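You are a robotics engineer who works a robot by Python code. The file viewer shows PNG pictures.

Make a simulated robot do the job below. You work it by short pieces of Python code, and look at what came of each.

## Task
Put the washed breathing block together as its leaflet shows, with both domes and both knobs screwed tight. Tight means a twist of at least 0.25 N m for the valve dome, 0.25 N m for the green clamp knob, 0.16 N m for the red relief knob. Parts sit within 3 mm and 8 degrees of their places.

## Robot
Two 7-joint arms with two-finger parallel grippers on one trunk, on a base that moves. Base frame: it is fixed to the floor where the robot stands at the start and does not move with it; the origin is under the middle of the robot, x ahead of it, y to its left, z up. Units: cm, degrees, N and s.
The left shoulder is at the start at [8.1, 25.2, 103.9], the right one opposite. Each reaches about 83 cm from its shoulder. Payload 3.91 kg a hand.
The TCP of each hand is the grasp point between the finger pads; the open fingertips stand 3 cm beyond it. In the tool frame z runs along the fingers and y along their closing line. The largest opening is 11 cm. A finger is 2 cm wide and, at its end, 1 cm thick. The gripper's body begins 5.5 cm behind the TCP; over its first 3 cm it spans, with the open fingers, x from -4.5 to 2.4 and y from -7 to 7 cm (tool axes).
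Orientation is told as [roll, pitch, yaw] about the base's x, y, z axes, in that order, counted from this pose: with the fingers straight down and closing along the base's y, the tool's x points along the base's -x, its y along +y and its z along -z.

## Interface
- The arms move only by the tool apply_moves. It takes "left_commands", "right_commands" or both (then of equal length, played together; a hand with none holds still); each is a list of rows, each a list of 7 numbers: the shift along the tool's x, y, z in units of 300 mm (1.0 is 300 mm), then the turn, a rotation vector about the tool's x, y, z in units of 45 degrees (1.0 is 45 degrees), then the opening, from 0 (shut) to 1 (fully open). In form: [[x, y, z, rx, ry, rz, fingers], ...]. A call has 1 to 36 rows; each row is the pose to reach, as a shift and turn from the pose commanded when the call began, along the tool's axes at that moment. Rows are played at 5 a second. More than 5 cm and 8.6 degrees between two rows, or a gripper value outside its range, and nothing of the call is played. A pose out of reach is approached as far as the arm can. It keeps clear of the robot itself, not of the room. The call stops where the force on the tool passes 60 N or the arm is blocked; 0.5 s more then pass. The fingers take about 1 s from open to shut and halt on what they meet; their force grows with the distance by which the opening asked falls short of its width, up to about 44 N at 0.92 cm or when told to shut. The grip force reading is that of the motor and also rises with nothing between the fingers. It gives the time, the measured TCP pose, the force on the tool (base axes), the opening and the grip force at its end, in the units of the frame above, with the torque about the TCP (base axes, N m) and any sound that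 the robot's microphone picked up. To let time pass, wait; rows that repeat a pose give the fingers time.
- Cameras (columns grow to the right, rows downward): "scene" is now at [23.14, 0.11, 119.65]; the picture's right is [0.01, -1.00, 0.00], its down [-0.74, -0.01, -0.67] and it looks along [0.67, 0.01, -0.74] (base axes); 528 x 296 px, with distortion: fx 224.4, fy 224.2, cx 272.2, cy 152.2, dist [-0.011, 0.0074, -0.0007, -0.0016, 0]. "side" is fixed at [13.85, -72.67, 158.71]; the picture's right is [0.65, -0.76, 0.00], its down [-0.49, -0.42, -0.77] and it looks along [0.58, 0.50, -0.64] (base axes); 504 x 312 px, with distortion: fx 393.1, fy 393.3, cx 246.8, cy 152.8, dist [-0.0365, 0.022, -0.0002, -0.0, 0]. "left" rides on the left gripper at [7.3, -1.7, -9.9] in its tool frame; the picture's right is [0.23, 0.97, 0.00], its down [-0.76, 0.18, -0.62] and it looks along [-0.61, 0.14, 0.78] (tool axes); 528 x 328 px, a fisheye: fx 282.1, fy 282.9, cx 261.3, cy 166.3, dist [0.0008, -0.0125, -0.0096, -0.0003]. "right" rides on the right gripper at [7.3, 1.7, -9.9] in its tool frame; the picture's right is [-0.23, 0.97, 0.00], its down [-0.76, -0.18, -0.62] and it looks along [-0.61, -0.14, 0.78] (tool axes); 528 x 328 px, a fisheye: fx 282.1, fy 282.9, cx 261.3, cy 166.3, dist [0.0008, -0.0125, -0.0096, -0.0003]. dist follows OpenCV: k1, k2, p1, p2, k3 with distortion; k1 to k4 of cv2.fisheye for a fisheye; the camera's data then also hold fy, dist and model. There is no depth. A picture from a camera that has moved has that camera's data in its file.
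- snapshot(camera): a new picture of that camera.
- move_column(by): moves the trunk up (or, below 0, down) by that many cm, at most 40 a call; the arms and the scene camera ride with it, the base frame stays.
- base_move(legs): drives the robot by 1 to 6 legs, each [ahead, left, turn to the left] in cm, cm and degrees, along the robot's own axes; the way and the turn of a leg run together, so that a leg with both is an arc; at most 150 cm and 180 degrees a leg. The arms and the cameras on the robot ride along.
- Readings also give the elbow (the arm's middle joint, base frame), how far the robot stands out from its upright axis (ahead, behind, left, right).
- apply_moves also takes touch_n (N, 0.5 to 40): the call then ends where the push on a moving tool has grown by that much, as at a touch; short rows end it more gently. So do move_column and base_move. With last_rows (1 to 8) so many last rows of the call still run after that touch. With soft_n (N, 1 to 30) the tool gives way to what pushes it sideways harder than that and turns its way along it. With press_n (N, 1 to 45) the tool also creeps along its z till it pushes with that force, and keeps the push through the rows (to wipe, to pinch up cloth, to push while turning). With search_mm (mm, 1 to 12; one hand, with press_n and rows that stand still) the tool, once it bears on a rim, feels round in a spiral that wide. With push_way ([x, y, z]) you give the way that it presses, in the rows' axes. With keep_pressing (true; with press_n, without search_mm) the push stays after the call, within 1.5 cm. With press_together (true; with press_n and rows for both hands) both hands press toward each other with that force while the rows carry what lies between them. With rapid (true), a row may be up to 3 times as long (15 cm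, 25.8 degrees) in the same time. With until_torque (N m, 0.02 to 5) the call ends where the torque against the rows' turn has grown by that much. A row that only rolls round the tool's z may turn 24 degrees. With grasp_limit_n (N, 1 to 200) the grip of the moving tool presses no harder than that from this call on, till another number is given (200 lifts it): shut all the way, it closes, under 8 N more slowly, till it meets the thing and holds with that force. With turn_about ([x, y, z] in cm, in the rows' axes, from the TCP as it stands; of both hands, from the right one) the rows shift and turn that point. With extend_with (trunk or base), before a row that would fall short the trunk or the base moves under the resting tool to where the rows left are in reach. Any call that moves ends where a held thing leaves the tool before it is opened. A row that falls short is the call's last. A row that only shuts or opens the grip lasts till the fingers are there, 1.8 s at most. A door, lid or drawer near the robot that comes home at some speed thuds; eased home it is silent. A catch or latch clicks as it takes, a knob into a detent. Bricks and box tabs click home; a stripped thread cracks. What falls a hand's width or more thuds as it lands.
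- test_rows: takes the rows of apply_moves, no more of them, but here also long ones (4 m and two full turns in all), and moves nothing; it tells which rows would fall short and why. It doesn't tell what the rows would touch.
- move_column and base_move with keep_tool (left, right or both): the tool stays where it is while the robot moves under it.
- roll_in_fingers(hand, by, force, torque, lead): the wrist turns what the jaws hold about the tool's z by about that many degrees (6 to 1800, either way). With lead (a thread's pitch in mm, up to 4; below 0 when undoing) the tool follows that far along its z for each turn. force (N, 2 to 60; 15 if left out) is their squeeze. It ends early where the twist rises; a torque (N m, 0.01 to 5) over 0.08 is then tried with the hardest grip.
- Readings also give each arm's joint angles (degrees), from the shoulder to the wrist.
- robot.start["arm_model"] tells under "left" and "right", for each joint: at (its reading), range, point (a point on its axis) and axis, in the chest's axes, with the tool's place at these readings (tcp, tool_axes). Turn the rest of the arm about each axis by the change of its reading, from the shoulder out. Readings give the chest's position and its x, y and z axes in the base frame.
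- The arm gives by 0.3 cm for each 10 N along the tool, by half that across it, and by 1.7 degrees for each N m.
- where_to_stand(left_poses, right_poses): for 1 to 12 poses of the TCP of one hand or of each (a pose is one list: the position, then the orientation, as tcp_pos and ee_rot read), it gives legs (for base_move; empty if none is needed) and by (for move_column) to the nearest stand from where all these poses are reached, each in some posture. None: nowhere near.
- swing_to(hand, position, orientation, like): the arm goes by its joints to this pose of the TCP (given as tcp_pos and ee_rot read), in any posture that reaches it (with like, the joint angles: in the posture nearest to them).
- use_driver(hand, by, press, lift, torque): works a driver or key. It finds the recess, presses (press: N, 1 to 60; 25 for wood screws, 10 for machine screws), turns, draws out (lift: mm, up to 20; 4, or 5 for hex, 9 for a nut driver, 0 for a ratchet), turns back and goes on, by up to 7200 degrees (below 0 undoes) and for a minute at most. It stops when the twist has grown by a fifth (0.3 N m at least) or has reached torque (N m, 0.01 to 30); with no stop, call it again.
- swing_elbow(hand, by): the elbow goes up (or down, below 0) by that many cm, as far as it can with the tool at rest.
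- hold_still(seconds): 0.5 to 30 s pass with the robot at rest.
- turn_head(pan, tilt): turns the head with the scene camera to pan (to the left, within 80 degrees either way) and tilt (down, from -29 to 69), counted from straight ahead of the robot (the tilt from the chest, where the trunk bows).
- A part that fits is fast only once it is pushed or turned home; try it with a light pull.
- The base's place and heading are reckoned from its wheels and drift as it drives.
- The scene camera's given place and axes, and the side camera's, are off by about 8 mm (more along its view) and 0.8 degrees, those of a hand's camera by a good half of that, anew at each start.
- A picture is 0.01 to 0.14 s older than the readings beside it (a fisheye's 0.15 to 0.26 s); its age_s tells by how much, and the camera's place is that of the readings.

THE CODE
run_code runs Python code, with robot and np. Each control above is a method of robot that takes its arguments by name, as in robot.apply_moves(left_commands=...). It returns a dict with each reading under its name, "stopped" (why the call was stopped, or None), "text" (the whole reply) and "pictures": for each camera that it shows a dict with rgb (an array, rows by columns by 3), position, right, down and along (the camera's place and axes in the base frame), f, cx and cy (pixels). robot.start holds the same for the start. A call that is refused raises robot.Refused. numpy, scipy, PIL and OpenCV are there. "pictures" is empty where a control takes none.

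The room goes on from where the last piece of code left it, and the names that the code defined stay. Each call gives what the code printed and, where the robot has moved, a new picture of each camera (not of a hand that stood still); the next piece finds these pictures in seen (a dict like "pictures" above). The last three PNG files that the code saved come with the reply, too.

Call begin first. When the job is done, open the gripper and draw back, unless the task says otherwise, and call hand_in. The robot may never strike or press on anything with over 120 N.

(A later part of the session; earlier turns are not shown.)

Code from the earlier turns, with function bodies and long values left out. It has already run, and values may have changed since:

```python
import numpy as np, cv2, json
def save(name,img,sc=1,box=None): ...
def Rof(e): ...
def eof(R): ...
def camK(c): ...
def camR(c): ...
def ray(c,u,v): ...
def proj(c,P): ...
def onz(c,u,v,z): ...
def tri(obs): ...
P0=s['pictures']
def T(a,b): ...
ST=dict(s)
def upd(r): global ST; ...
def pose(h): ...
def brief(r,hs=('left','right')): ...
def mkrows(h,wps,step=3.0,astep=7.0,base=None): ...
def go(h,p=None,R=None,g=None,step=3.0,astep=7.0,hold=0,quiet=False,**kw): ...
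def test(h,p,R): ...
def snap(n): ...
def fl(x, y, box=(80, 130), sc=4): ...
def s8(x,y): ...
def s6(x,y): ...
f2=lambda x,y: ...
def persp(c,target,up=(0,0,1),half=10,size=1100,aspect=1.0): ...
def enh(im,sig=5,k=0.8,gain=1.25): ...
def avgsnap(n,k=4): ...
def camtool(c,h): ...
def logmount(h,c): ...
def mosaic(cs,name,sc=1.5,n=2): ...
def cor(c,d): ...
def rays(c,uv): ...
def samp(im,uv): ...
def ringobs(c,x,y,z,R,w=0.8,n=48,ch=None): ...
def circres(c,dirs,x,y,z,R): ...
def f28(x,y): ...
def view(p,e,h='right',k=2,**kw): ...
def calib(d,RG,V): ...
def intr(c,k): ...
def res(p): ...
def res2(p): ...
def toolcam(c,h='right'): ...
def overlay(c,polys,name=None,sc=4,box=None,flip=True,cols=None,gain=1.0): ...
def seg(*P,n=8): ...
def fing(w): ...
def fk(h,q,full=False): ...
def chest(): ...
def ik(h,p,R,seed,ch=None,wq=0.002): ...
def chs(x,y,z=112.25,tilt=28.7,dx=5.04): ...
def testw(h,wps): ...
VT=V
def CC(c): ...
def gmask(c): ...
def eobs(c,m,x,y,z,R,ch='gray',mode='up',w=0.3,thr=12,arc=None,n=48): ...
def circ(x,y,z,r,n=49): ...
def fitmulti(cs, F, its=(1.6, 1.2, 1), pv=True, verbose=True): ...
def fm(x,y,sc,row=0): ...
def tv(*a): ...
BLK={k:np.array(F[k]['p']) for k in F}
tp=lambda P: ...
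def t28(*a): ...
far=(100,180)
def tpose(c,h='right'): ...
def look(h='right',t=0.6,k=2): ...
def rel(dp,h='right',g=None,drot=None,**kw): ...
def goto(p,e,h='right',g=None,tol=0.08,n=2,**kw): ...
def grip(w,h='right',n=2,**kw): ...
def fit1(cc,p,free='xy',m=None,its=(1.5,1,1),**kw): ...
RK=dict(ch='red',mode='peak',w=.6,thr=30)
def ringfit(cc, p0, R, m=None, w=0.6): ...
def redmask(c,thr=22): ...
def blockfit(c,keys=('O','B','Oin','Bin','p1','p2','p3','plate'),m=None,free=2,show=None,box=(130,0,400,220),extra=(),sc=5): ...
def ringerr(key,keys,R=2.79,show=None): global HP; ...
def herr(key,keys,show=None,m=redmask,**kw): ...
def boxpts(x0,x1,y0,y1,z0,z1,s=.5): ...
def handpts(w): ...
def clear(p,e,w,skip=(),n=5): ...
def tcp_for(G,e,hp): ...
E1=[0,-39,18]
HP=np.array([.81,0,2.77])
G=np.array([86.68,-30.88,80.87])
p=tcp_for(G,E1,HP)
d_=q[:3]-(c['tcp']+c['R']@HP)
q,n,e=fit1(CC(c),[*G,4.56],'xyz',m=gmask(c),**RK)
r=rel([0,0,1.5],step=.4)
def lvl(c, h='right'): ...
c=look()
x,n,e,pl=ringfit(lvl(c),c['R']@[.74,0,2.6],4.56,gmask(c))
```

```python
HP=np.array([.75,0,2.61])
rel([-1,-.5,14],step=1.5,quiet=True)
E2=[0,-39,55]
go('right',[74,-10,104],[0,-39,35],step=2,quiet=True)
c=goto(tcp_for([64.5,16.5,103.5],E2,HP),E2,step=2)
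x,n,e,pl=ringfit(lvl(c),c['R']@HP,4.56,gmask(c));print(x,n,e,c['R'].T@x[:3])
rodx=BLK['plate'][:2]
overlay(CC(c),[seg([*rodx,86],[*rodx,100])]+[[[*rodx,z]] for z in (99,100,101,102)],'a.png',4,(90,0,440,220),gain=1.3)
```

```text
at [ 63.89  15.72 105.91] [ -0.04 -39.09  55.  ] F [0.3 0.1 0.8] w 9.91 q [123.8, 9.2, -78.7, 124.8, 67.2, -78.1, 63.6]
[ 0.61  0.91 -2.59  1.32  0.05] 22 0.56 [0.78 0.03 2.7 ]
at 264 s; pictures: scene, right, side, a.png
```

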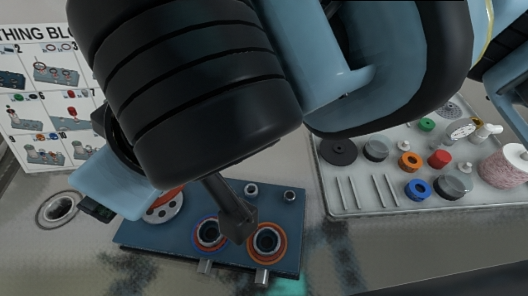

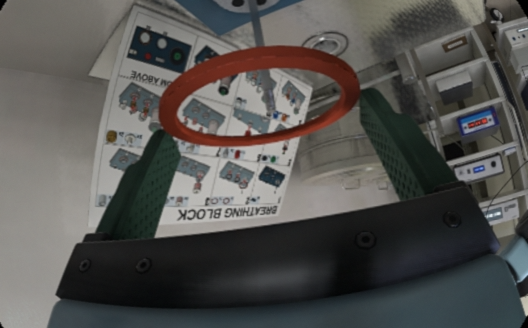

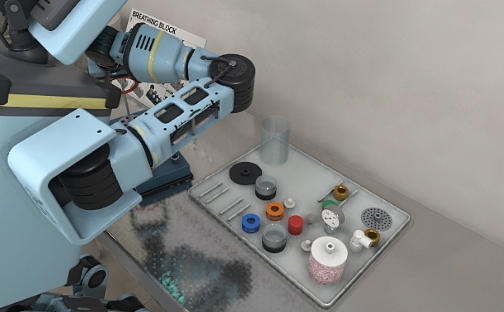

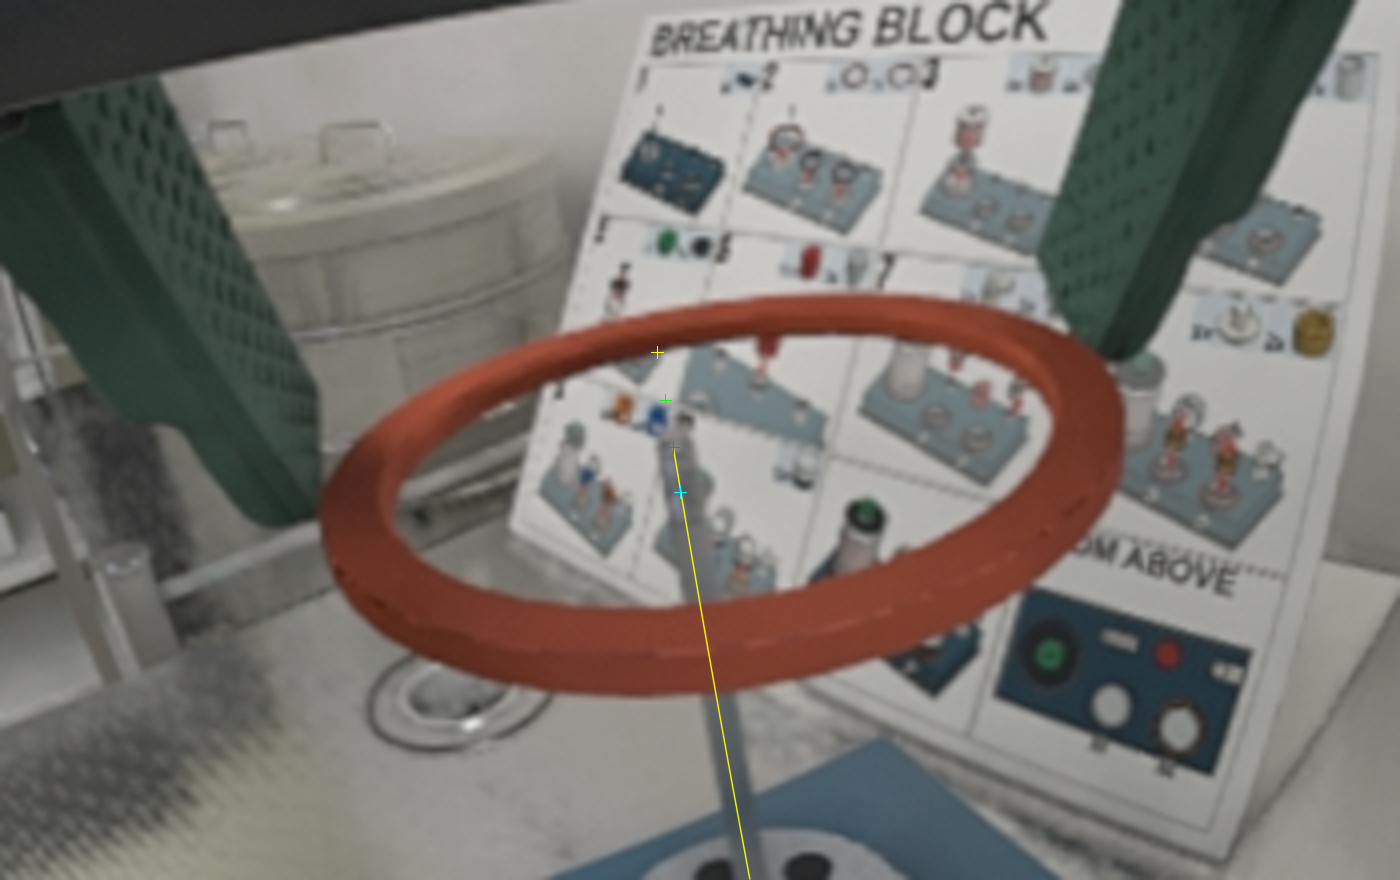

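```python
u=np.array([np.cos(np.radians(55)),np.sin(np.radians(55)),0])
go('right',tcp_for(np.r_[rodx,103.5]-u*1.0,E2,HP),E2,step=1.5,quiet=True)
r=go('right',tcp_for(np.r_[rodx,89.5]-u*1.0,E2,HP),E2,step=.5,touch_n=3)
assert not r['stopped']
r=go('right',tcp_for(np.r_[rodx,87.8],E2,HP),E2,step=.3,touch_n=3)
err=herr('plate',('plate','p1','B','Bin'),show='a.png',box=(90,0,440,220),sc=4)
c=look();x,n,e,pl=ringfit(lvl(c),c['R']@HP,4.56,gmask(c));print(x,n,e,c['R'].T@x[:3])
```

```text
right pos [67.4, 21.01, 91.79] rot [0.0, -39.1, 55.1] F [0.4, 0.5, 0.2] T [-0.02, 0.0, 0.0] w 9.91 gf 8.9 q [110.8, 2.5, -94.2, 112.1, 47.6, -67.6, 62.4]
t 272.0 stopped None ["right joints allow a turn about the tool's z of: [160.0, -130.0]"]
right pos [68.07, 21.6, 90.27] rot [-0.3, -38.7, 55.2] F [0.2, -0.3, 0.6] T [-0.03, 0.02, -0.01] w 9.91 gf 8.7 q [109.4, 1.4, -95.4, 109.2, 46.6, -66.3, 61.3]
t 273.7 stopped None ["right joints allow a turn about the tool's z of: [160.0, -120.0]"]
block shift [0.018, -0.18, 0.0] [('plate', 24), ('p1', 48)] 0.49
err [ 0.06 -0.03 -1.88] tcp [67.97 21.59 90.3 ] [ -0.27 -38.7   55.13] F [ 0.3 -0.5 -0.3]
[ 0.59  0.88 -2.54  0.28 -0.71] 28 0.53 [0.76 0.03 2.65]
at 275 s; pictures: scene, right, side, a.png
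```

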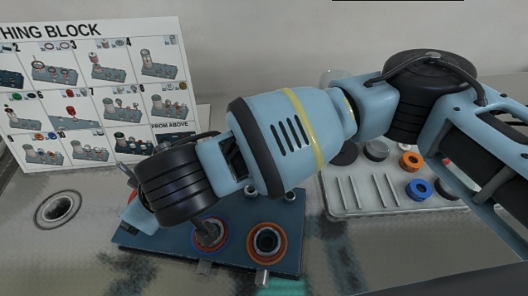

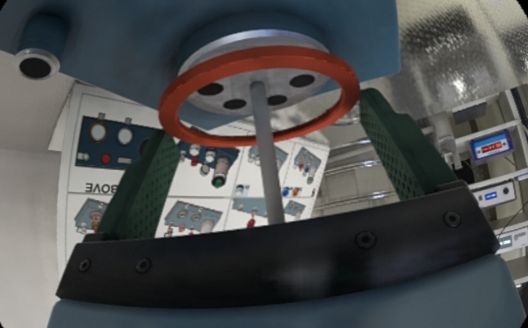

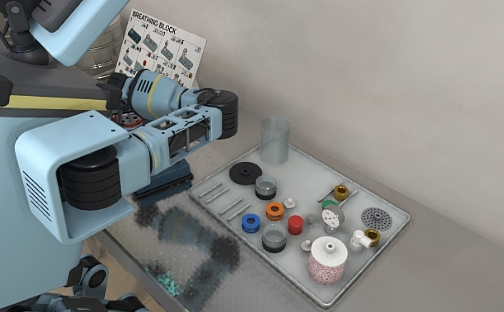

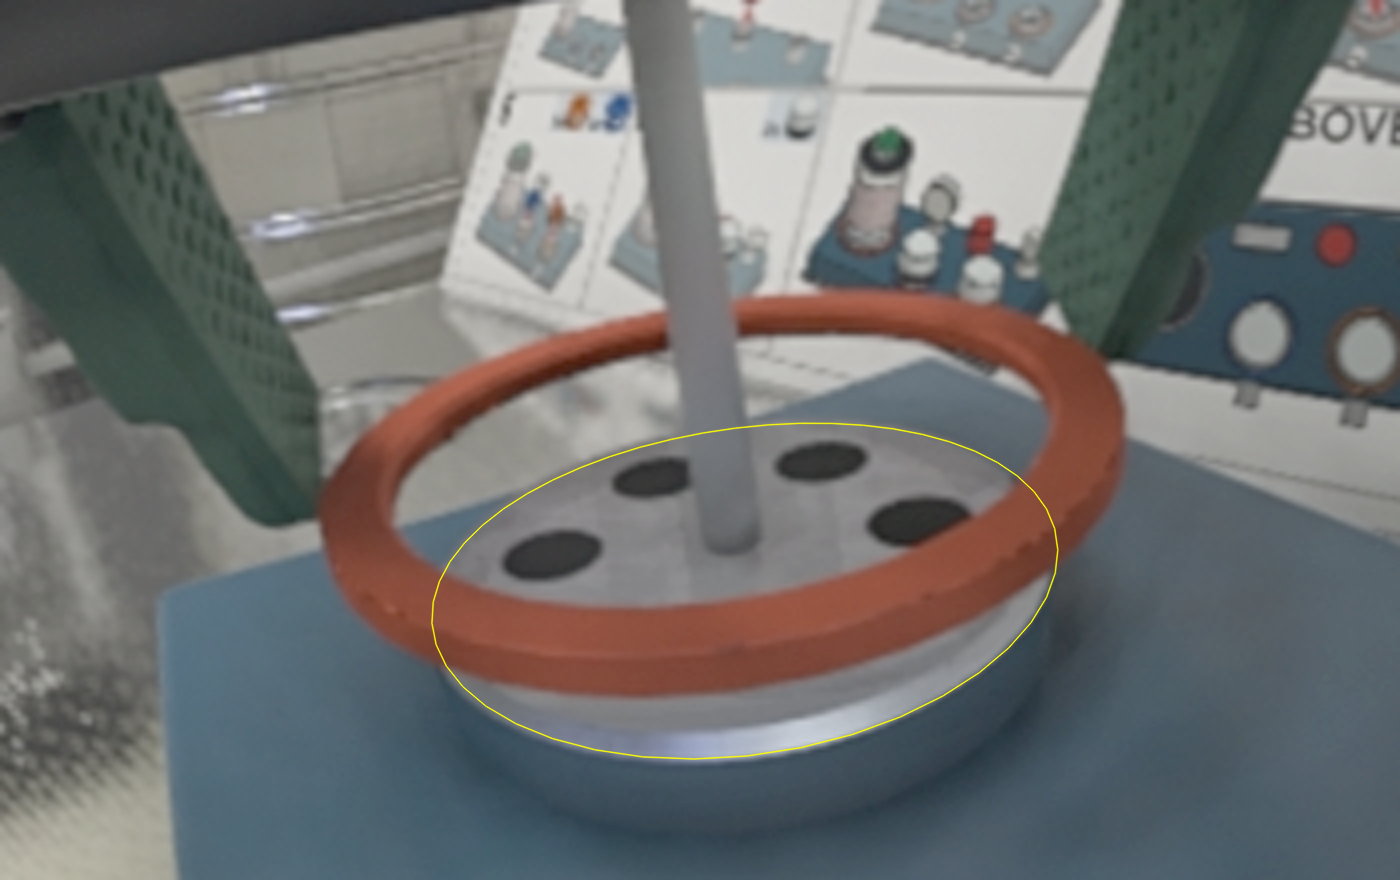

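```python
HP=np.array([.755,0.015,2.63])
rel([0.02,0.03,-1.0],step=.25,quiet=True)
err=herr('plate',('plate','p1','B','Bin'),free=3)
if np.hypot(*err[:2])<.3:
    r=rel([err[0]*.6,err[1]*.6,-1.75],step=.07,touch_n=3)
    err=herr('plate',('plate','p1','B','Bin'),show='a.png',box=(90,0,440,220),sc=4,free=3)
    print('ring top z',(pose('right')[0]+pose('right')[1]@HP)[2])
```

```text
block shift [0.006, -0.148, 0.031] [('plate', 9), ('p1', 48)] 0.36
err [-0.09 -0.11 -0.85] tcp [68.11 21.69 89.32] [ -0.33 -38.64  55.16] F [ 0.2 -0.6  0.1]
right pos [67.98, 21.55, 88.44] rot [-0.4, -38.6, 55.1] F [-0.3, -0.3, 0.3] T [-0.05, 0.02, -0.01] w 9.91 gf 8.8 q [107.5, 1.3, -97.4, 108.1, 44.1, -64.8, 61.7]
t 280.6 stopped stopped in row 16 (right hand): the force on the tool changed by as much as was asked; the commanded pose now lies on the row's line, as far along as the tool got ["right joints allow a turn about the tool's z of: [160.0, -110.0]", "stopped in row 16 (right hand): the force on the tool changed by as much as was asked; the commanded pose now lies on the row's line, as far along as the tool got"]
block shift [0.165, -0.161, -0.039] [('p1', 48)] 0.25
err [ 0.15 -0.11 -0.07] tcp [68.03 21.67 88.47] [ -0.34 -38.66  55.14] F [0.5 0.3 0.1]
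ring top z 85.94890429829499
at 281 s; pictures: scene, right, side, a.png
```

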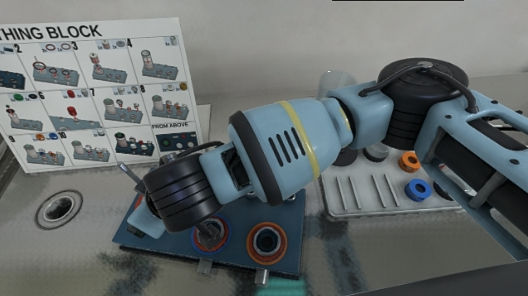

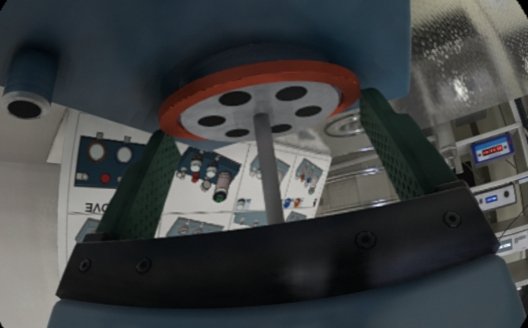

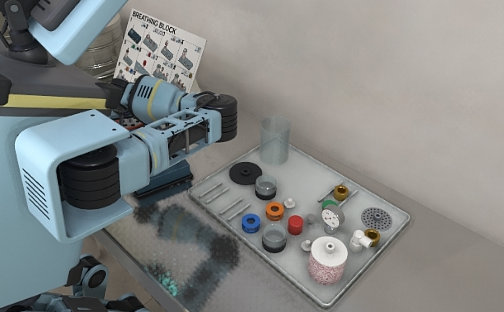

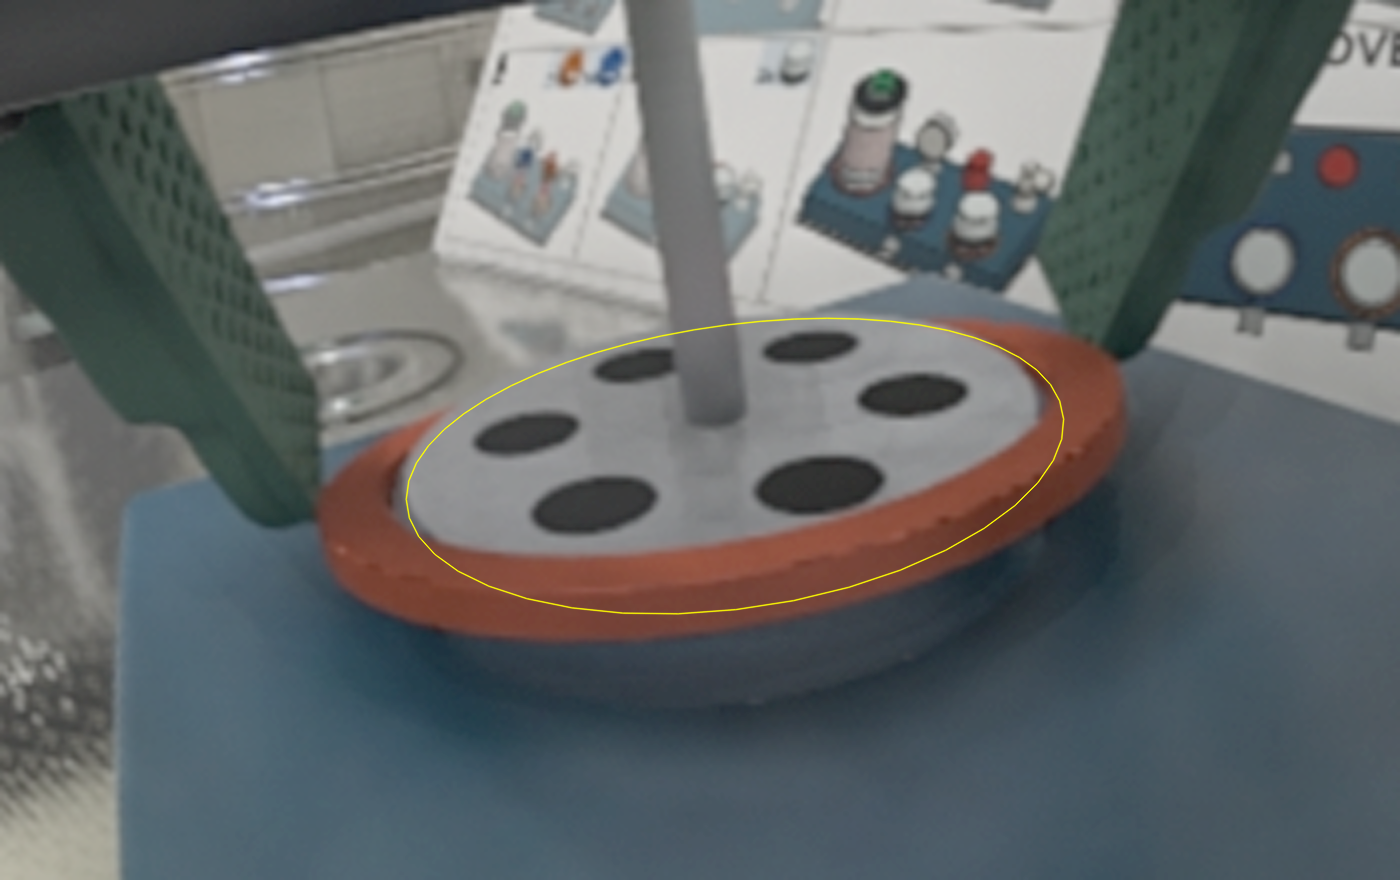

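```python
r=rel(-u*0.25,step=.05,touch_n=2)
r=rel([0,0,-0.8],step=.06,touch_n=4)
err=herr('plate',('plate','p1','B','Bin'),show='a.png',box=(90,0,440,220),sc=4,free=3)
print('ring top z',(pose('right')[0]+pose('right')[1]@HP)[2])
```

```text
right pos [68.04, 21.53, 88.48] rot [-0.4, -38.7, 55.1] F [-0.9, 0.1, -0.1] T [-0.02, 0.01, -0.04] w 9.91 gf 8.7 q [107.4, 1.5, -97.4, 108.5, 44.0, -64.9, 61.8]
t 282.4 stopped None ["right joints allow a turn about the tool's z of: [160.0, -110.0]"]
right pos [67.99, 21.39, 87.84] rot [0.0, -38.9, 54.9] F [0.3, 0.2, 0.0] T [-0.01, 0.02, 0.01] w 9.95 gf 9.8 q [106.4, 1.8, -97.8, 108.4, 42.8, -64.4, 62.0]
t 286.0 stopped stopped in row 14 (right hand): the force on the tool changed by as much as was asked; the commanded pose now lies on the row's line, as far along as the tool got ["right joints allow a turn about the tool's z of: [160.0, -110.0]", "stopped in row 14 (right hand): the force on the tool changed by as much as was asked; the commanded pose now lies on the row's line, as far along as the tool got"]
block shift [-0.042, -0.164, 0.138] [('plate', 20), ('p1', 48)] 1.06
err [0.07 0.11 0.71] tcp [67.91 21.44 87.87] [  0.03 -38.85  54.86] F [-0.5  0.8 -0.5]
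ring top z 85.34831491708182
at 287 s; pictures: scene, right, side, a.png
```

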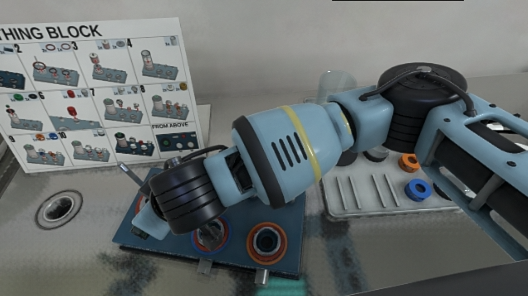

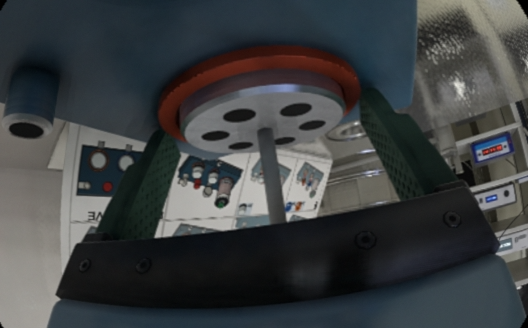

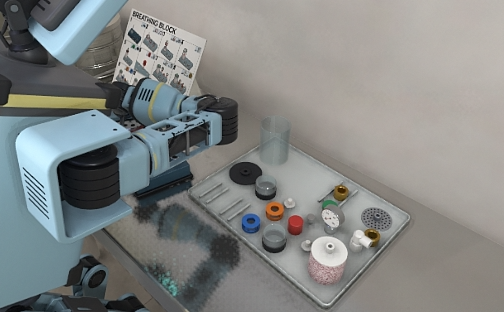

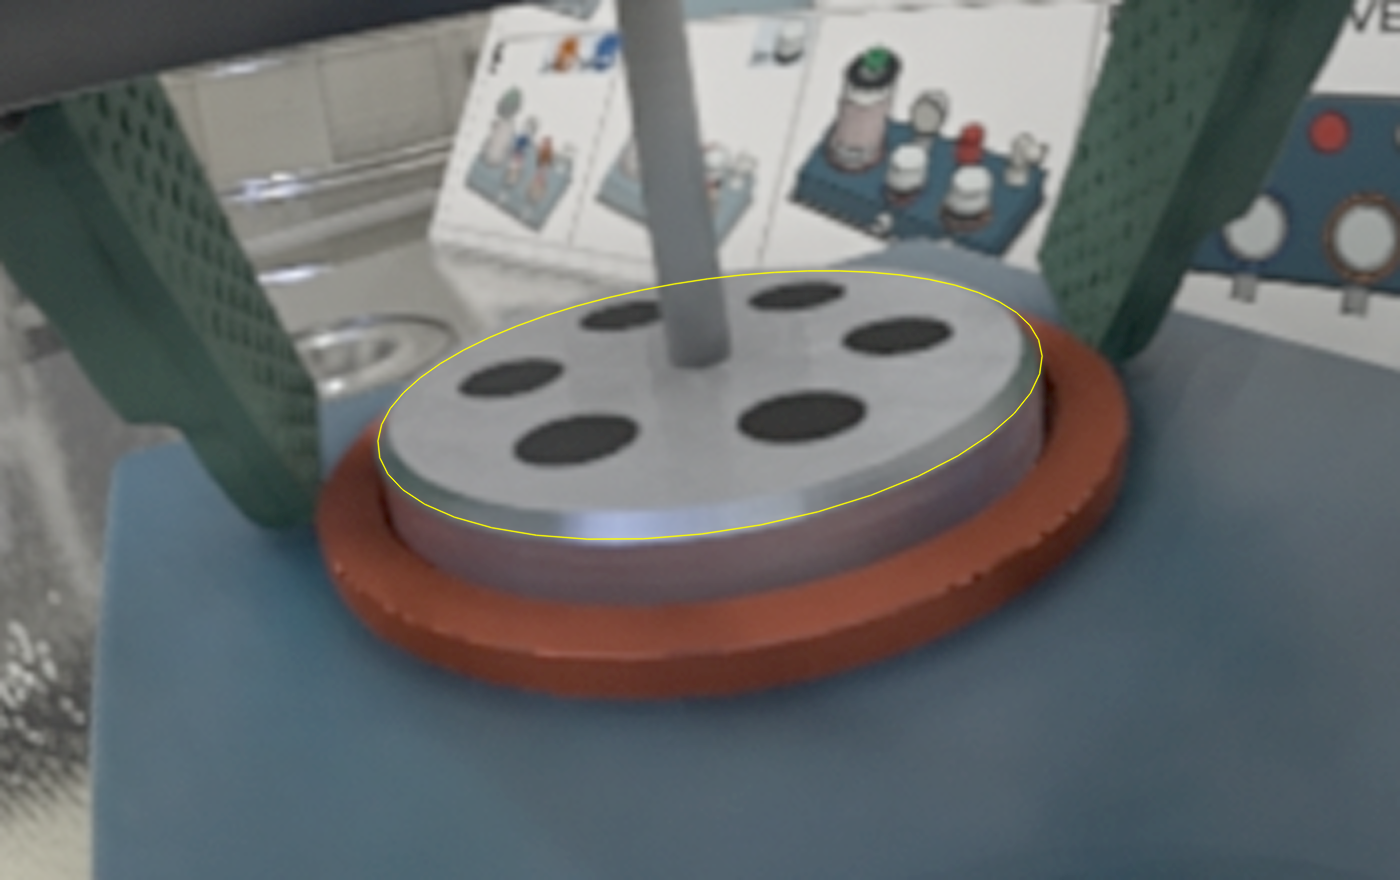

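```python
grip(11)
rel(-u*4+[0,0,5],step=1,quiet=True)
c=look();overlay(CC(c),[],'a.png',4,(90,0,440,220),gain=1.3)
rel(-u*3+[0,-5,6],step=2,quiet=True)
go('right',[74,-20,102],[0,-10,20],quiet=True)
for yaw in range(-180,180,15):
    e=[0,-37,yaw];p=tcp_for([87.4,-54.65,81.4],e,[.65,0,2.53]);cl=clear(p,e,3,skip=('sieve','sievehub'),n=2)
    if cl[0][0]>0.3:
        q,er,el,m=ik('right',p,e,[120,60,-95,70,80,-70,-yaw]);print(yaw,cl,q,round(er,1),round(m))
```

```text
right pos [67.99, 21.4, 87.85] rot [0.0, -38.9, 54.9] F [-0.7, -1.0, -0.2] T [0.02, 0.0, 0.01] w 11.04 gf 0.1 q [106.4, 1.8, -97.8, 108.4, 42.8, -64.4, 61.9]
t 287.1 stopped None ["right joints allow a turn about the tool's z of: [160.0, -110.0]"]
-180 [(3.9, 'f+', 'brass2'), (4.92, 'f-', 'brass2')] [ 107.11   30.75  -95.97    7.32   84.21 -101.86  154.12] 7.8 5
-165 [(4.35, 'f+', 'brass2'), (4.4, 'f-', 'brass2')] [106.59  28.37 -97.7    6.75  78.73 -99.22 141.28] 6.5 5
-150 [(3.94, 'palm', 'brass1'), (3.96, 'f-', 'brass2')] [105.7   25.58 -97.3    4.41  72.26 -95.49 128.25] 4.8 2
-135 [(3.35, 'f-', 'brass2'), (4.0, 'palm', 'brass1')] [105.05  32.88 -91.42  22.17  62.41 -94.57 125.01] 2.8 20
-120 [(2.92, 'f-', 'brass2'), (3.6, 'palm', 'gauge')] [103.37  27.76 -83.74  13.14  51.94 -88.44 109.21] 0.3 11
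-105 [(2.48, 'palm', 'gauge'), (2.56, 'cam', 'brass1')] [102.17  42.74 -86.78  44.55  52.06 -89.38 111.16] 0.0 26
-90 [(1.0, 'palm', 'gauge'), (2.39, 'cam', 'brass1')] [ 99.93  50.76 -84.83  59.94  48.04 -85.22 105.1 ] 0.0 30
-60 [(1.15, 'palm', 'gauge'), (1.99, 'palm', 'elbow')] [ 94.    62.97 -79.98  77.55  43.98 -70.39  85.63] 0.0 45
0 [(0.47, 'cam', 'elbow'), (0.53, 'palm', 'gauge')] [ 86.14  74.46 -73.8   74.78  86.06 -37.27  -0.42] 0.0 69
45 [(1.21, 'palm', 'elbow'), (2.54, 'palm', 'elbows')] [ 84.35  56.79 -47.35  34.56 105.38 -74.27 -79.98] 0.0 33
60 [(1.4, 'palm', 'elbow'), (1.47, 'palm', 'elbows')] [ 91.59  50.33 -44.67  20.17  97.82 -85.63 -98.32] 1.6 18
75 [(2.05, 'f+', 'brass2'), (2.45, 'palm', 'elbows')] [  96.79   49.48  -59.34   17.02  105.89  -90.52 -111.1 ] 3.7 15
90 [(2.32, 'f+', 'brass2'), (4.26, 'palm', 'elbows')] [  99.62   48.68  -66.88   17.    107.21  -95.12 -122.4 ] 5.7 15
105 [(2.85, 'f+', 'brass2'), (5.64, 'carr', 'brass2')] [ 102.03   47.25  -72.28   17.    105.34  -99.24 -134.22] 7.4 15
120 [(3.01, 'f+', 'brass2'), (6.58, 'carr', 'brass2')] [ 104.     41.93  -73.1    10.     97.04 -100.18 -150.51] 8.2 8
135 [(2.79, 'f+', 'brass2'), (6.59, 'f-', 'brass2')] [ 105.49   39.64  -79.63   10.     94.49 -101.73 -163.83] 8.9 8
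150 [(2.89, 'f+', 'brass2'), (6.06, 'f-', 'brass2')] [ 106.45   37.25  -84.99   10.     91.24 -102.43 -172.  ] 9.2 0
165 [(3.29, 'f+', 'brass2'), (5.49, 'f-', 'brass2')] [ 106.99   35.07  -89.64   10.     88.49 -102.23 -172.  ] 10.9 0
at 294 s; pictures: scene, right, side, a.png
```

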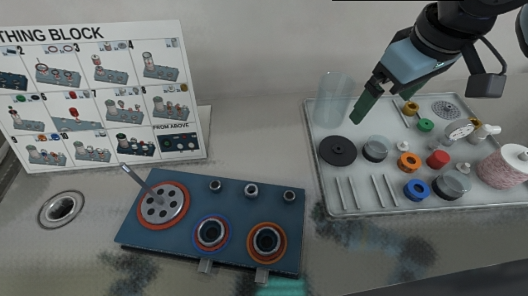

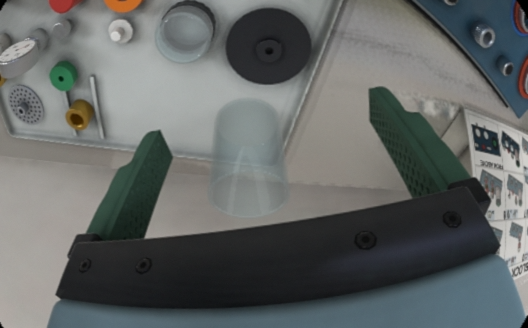

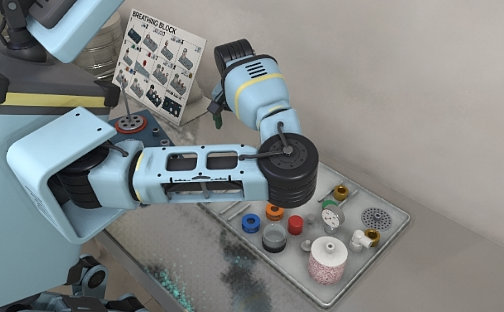

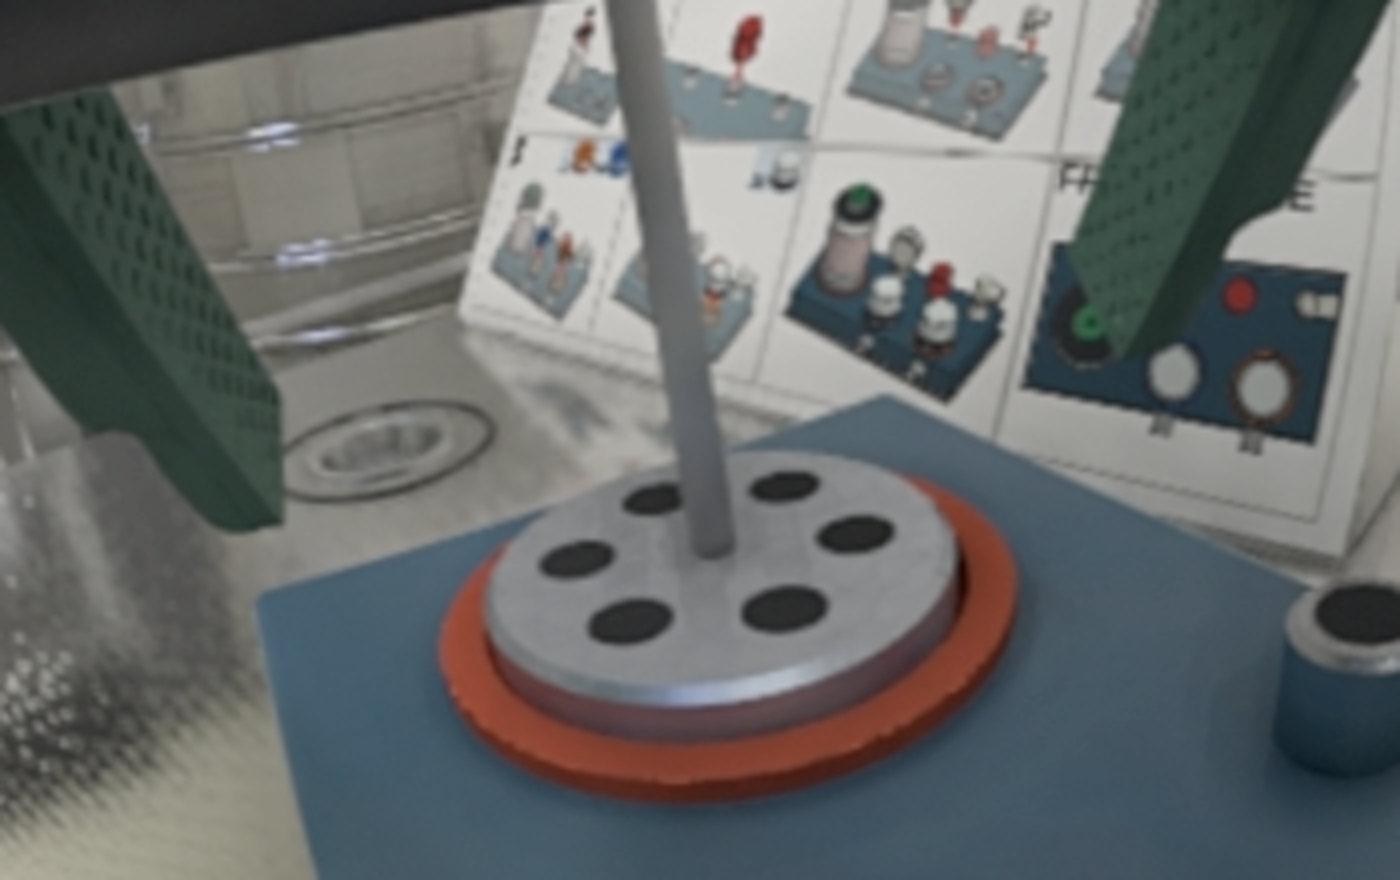

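```python
print('wall',onz(CC(VT[13]),*f28(700,90),80.2),onz(P0['scene'],272,66,81.8),onz(P0['side'],1300/3,640/3,81.8))
V=[]
for p,e in [([82,-44,97],[0,0,-20]),([86,-50,94],[0,0,-60]),([86.5,-50,93],[0,-20,-100])]:
    t=test('right',p,e);print(clear(np.array(p),e,11,n=1))
    if 'every row' in t: view(p,e)
    else: print('skip',p,e,t)
mosaic(V,'a.png',2.4,1)
```

```text
wall [100.66 -48.45  80.2 ] [98.8   1.12 81.8 ] [ 96.76 -65.27  81.8 ]
[(5.7, 'f-', 'gauge')]
0 [82.04, -44.1, 97.11] [0.0, -0.1, -20.1] [119.6, 65.2, -86.6, 80.3, 89.9, -95.0, 35.2] None []
[(4.09, 'f-', 'gauge')]
1 [86.08, -50.05, 93.74] [0.1, -0.1, -59.8] [115.4, 57.9, -85.1, 57.7, 87.3, -91.6, 59.5] None []
[(1.8, 'f-', 'gauge')]
2 [86.44, -49.98, 92.99] [-0.3, -20.2, -99.8] [116.6, 54.5, -92.3, 63.8, 71.8, -93.8, 108.9] None []
at 303 s; pictures: scene, right, side, a.png
```

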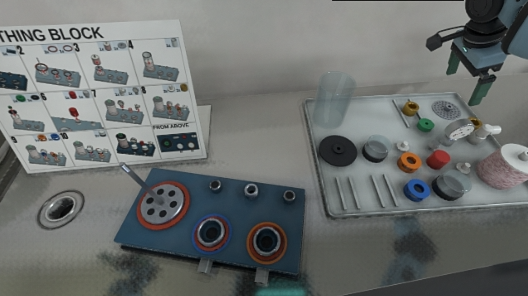

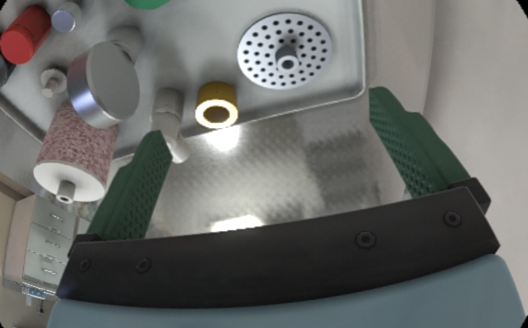

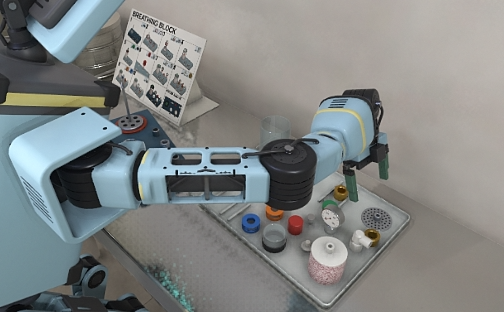

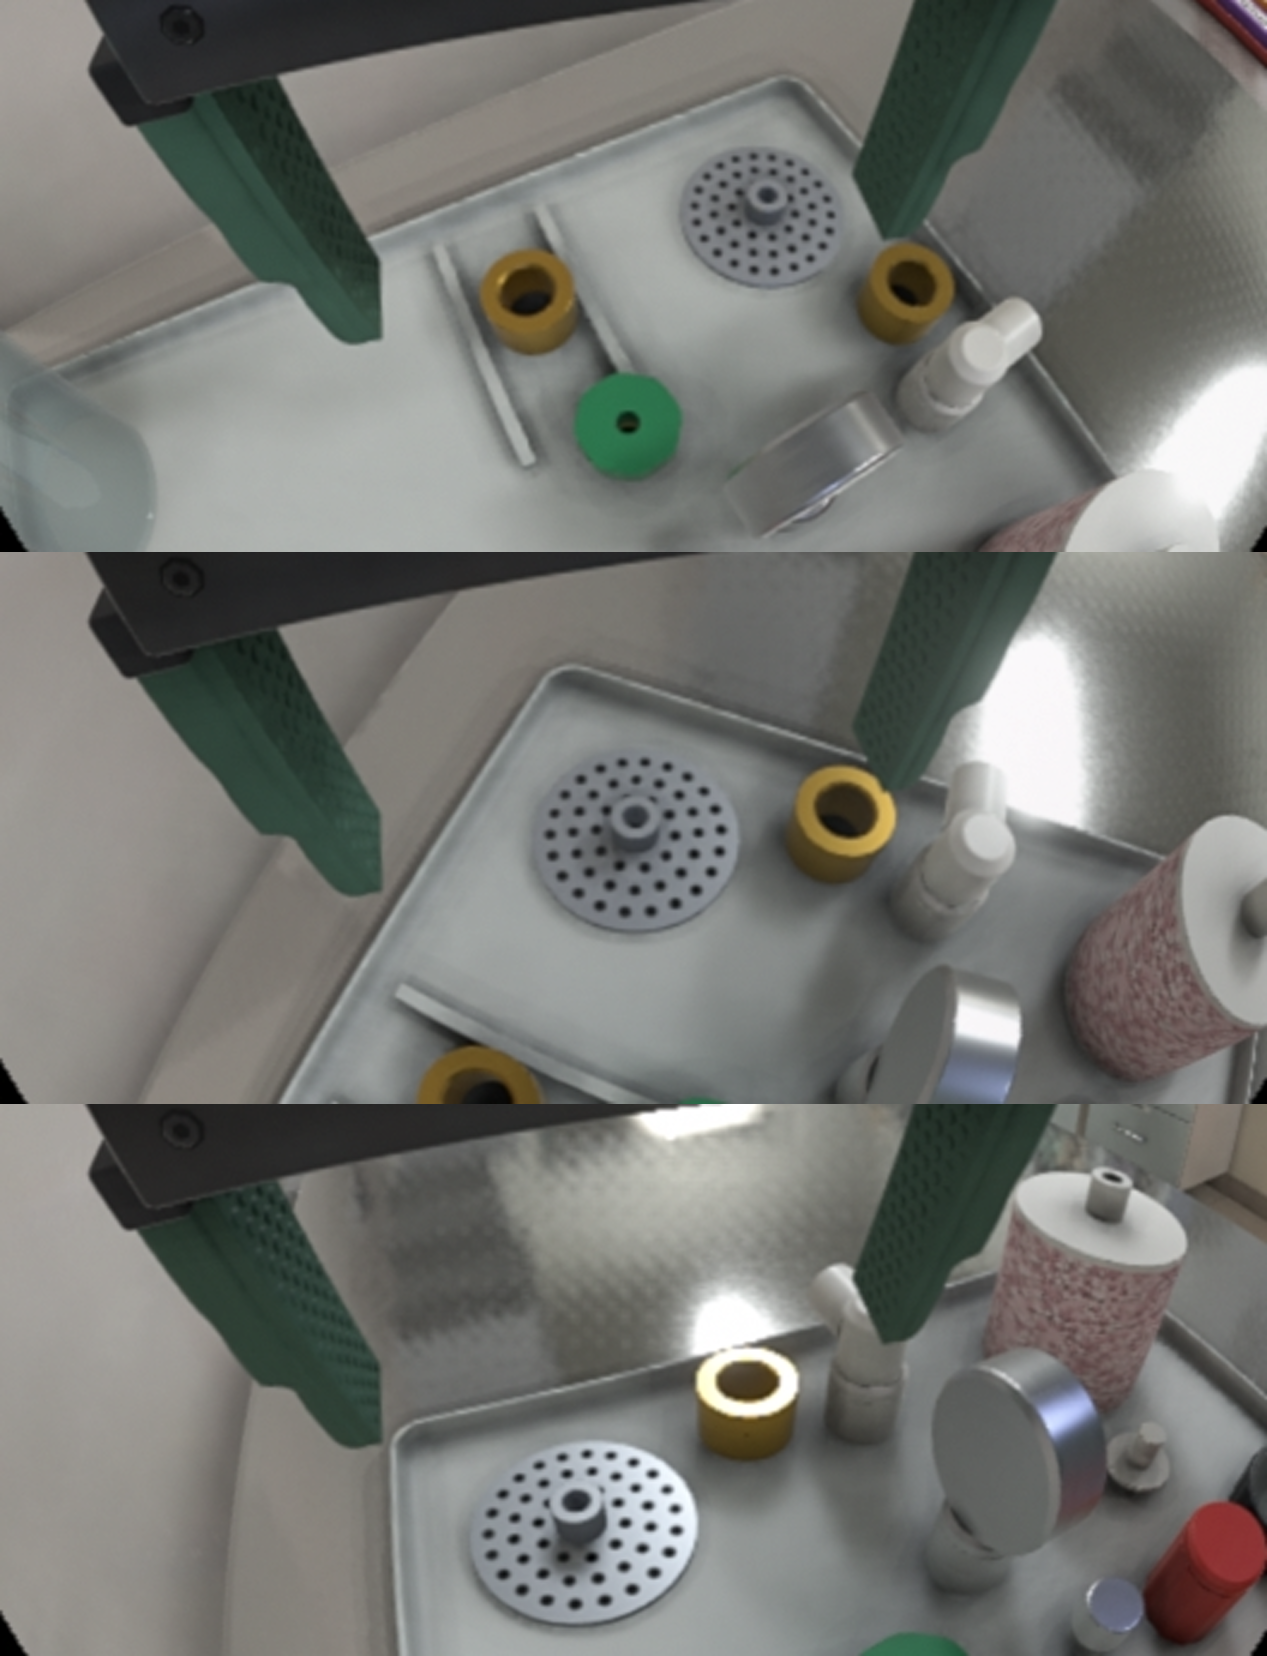

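```python
VS=V
FS={'hole':dict(p=[87.4,-54.65,82.0,.42],mode='up',thr=12,w=.2),'rim':dict(p=[87.4,-54.65,80.7,3.9],mode='down',thr=15,w=.3,views=[2]),
'brass2':dict(p=[80.02,-56.74,82.8,1.88],ch='org',mode='down',thr=25,arc=far),'brass1':dict(p=[88.57,-43.19,82.83,1.88],ch='org',mode='down',thr=25,arc=far)}
cs=fitmulti(V,FS)
x,y,z,_=FS['hole']['p']
pl=[circ(*FS['hole']['p']),circ(x,y,z,.87),circ(x,y,80.8,.87),circ(x,y,80.8,3.9)]
overlay(cs[2],pl,'a.png',12,(230,5,340,100));overlay(cs[1],pl,'b.png',12,(205,65,315,160))
```

```text
hole [ 87.47 -54.56  82.04   0.47] [(0, 48, 0.2), (1, 48, 0.1), (2, 48, 0.1)]
rim [ 87.46 -54.61  80.67   3.96] [(2, 39, 0.1)]
brass2 [ 80.08 -56.58  82.84   1.89] [(0, 15, 0.1), (1, 15, 0.1)]
brass1 [ 88.69 -43.07  82.76   1.91] [(0, 22, 0.1), (1, 13, 0.1)]
at 303 s; pictures: a.png, b.png
```

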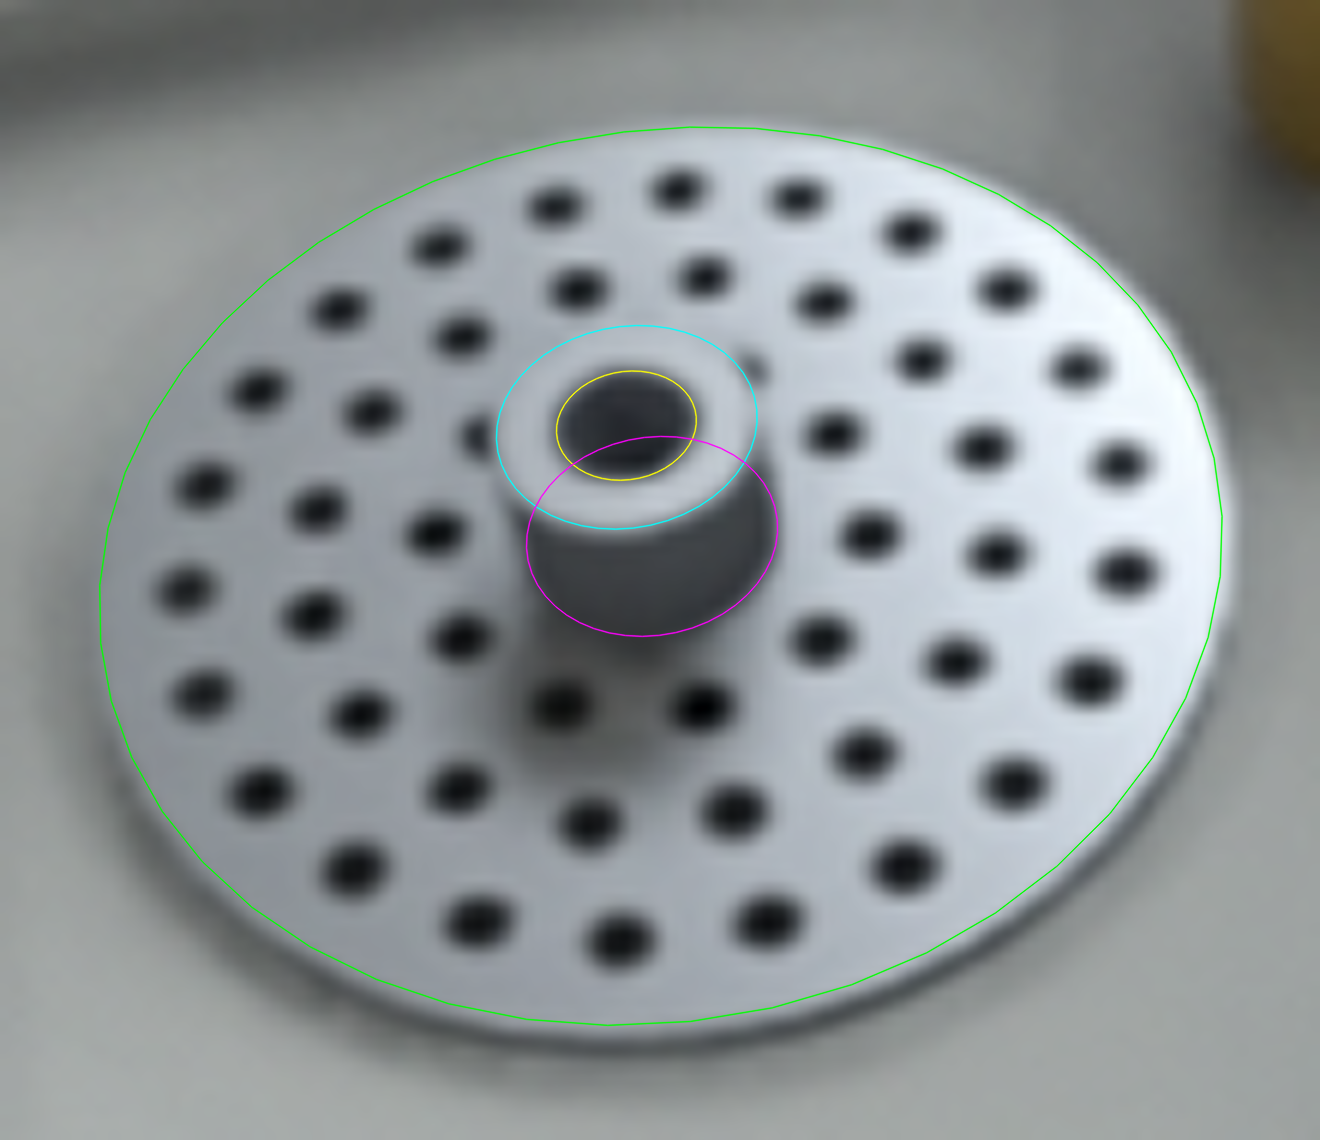

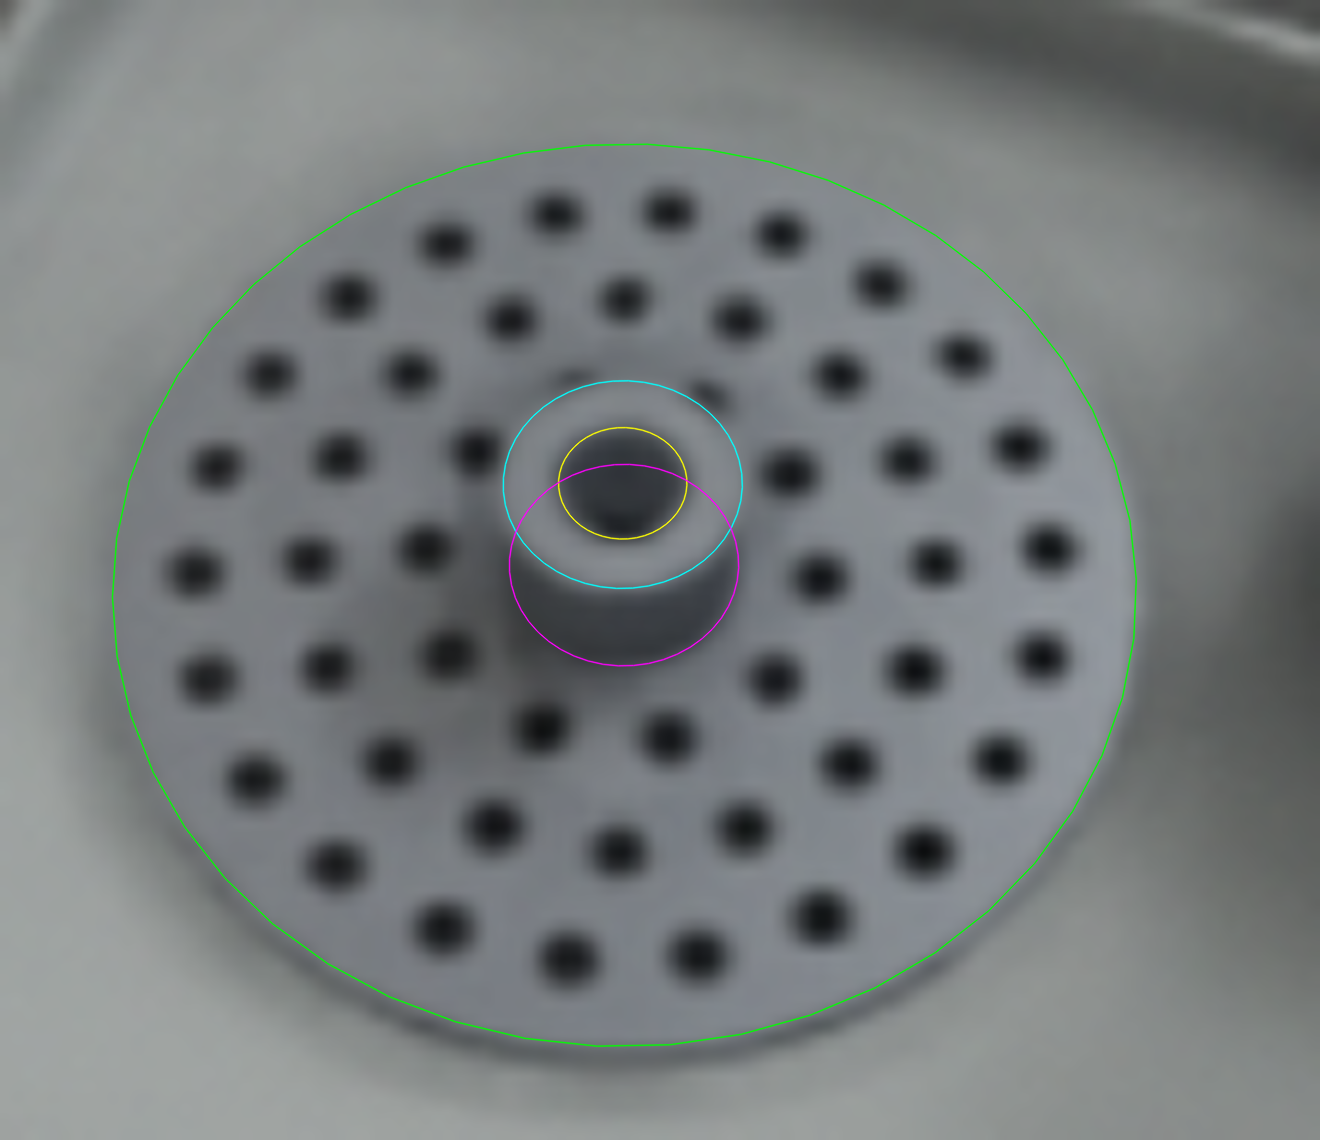

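```python
E1=[0,-38,-105];HP=np.array([.13,0,2.30]);G=np.array([87.47,-54.58,82.04])
p=tcp_for(G,E1,HP);print(p,clear(p,E1,3.2,skip=('sieve','sievehub')),testw('right',[(p+[0,0,6],E1),(p,E1)]))
rel([0.8,0,2],g=3.2/11,hold=3,quiet=True)
go('right',p+[0,0,8],E1,quiet=True)
c=goto(p+[0,0,1.8],E1,step=1.5);print(ST['right_elbow'])
SK=dict(mode='up',thr=12,w=.2)
q,n,e=fit1(CC(c),[*G,.47],m=gmask(c),**SK);print(q,n,e)
overlay(CC(c),[circ(*q),circ(q[0],q[1],80.8,3.92)],'a.png',5,(140,0,400,220),gain=1.2)
```

```text
[ 87.81 -53.31  83.93] [(2.56, 'palm', 'gauge'), (2.61, 'cam', 'brass1'), (2.93, 'f-', 'brass2'), (4.16, 'palm', 'green'), (4.84, 'palm', 'brass1')] every row is in reach
at [ 87.79 -53.38  85.64] [  -0.03  -38.   -105.12] F [0.7 0.8 0. ] w 3.21 q [108.9, 42.9, -99.2, 46.4, 60.1, -88.9, 113.6]
[61.27, -41.05, 108.27]
[ 87.58 -54.47  82.04   0.47] 48 0.12
at 310 s; pictures: scene, right, side, a.png
```

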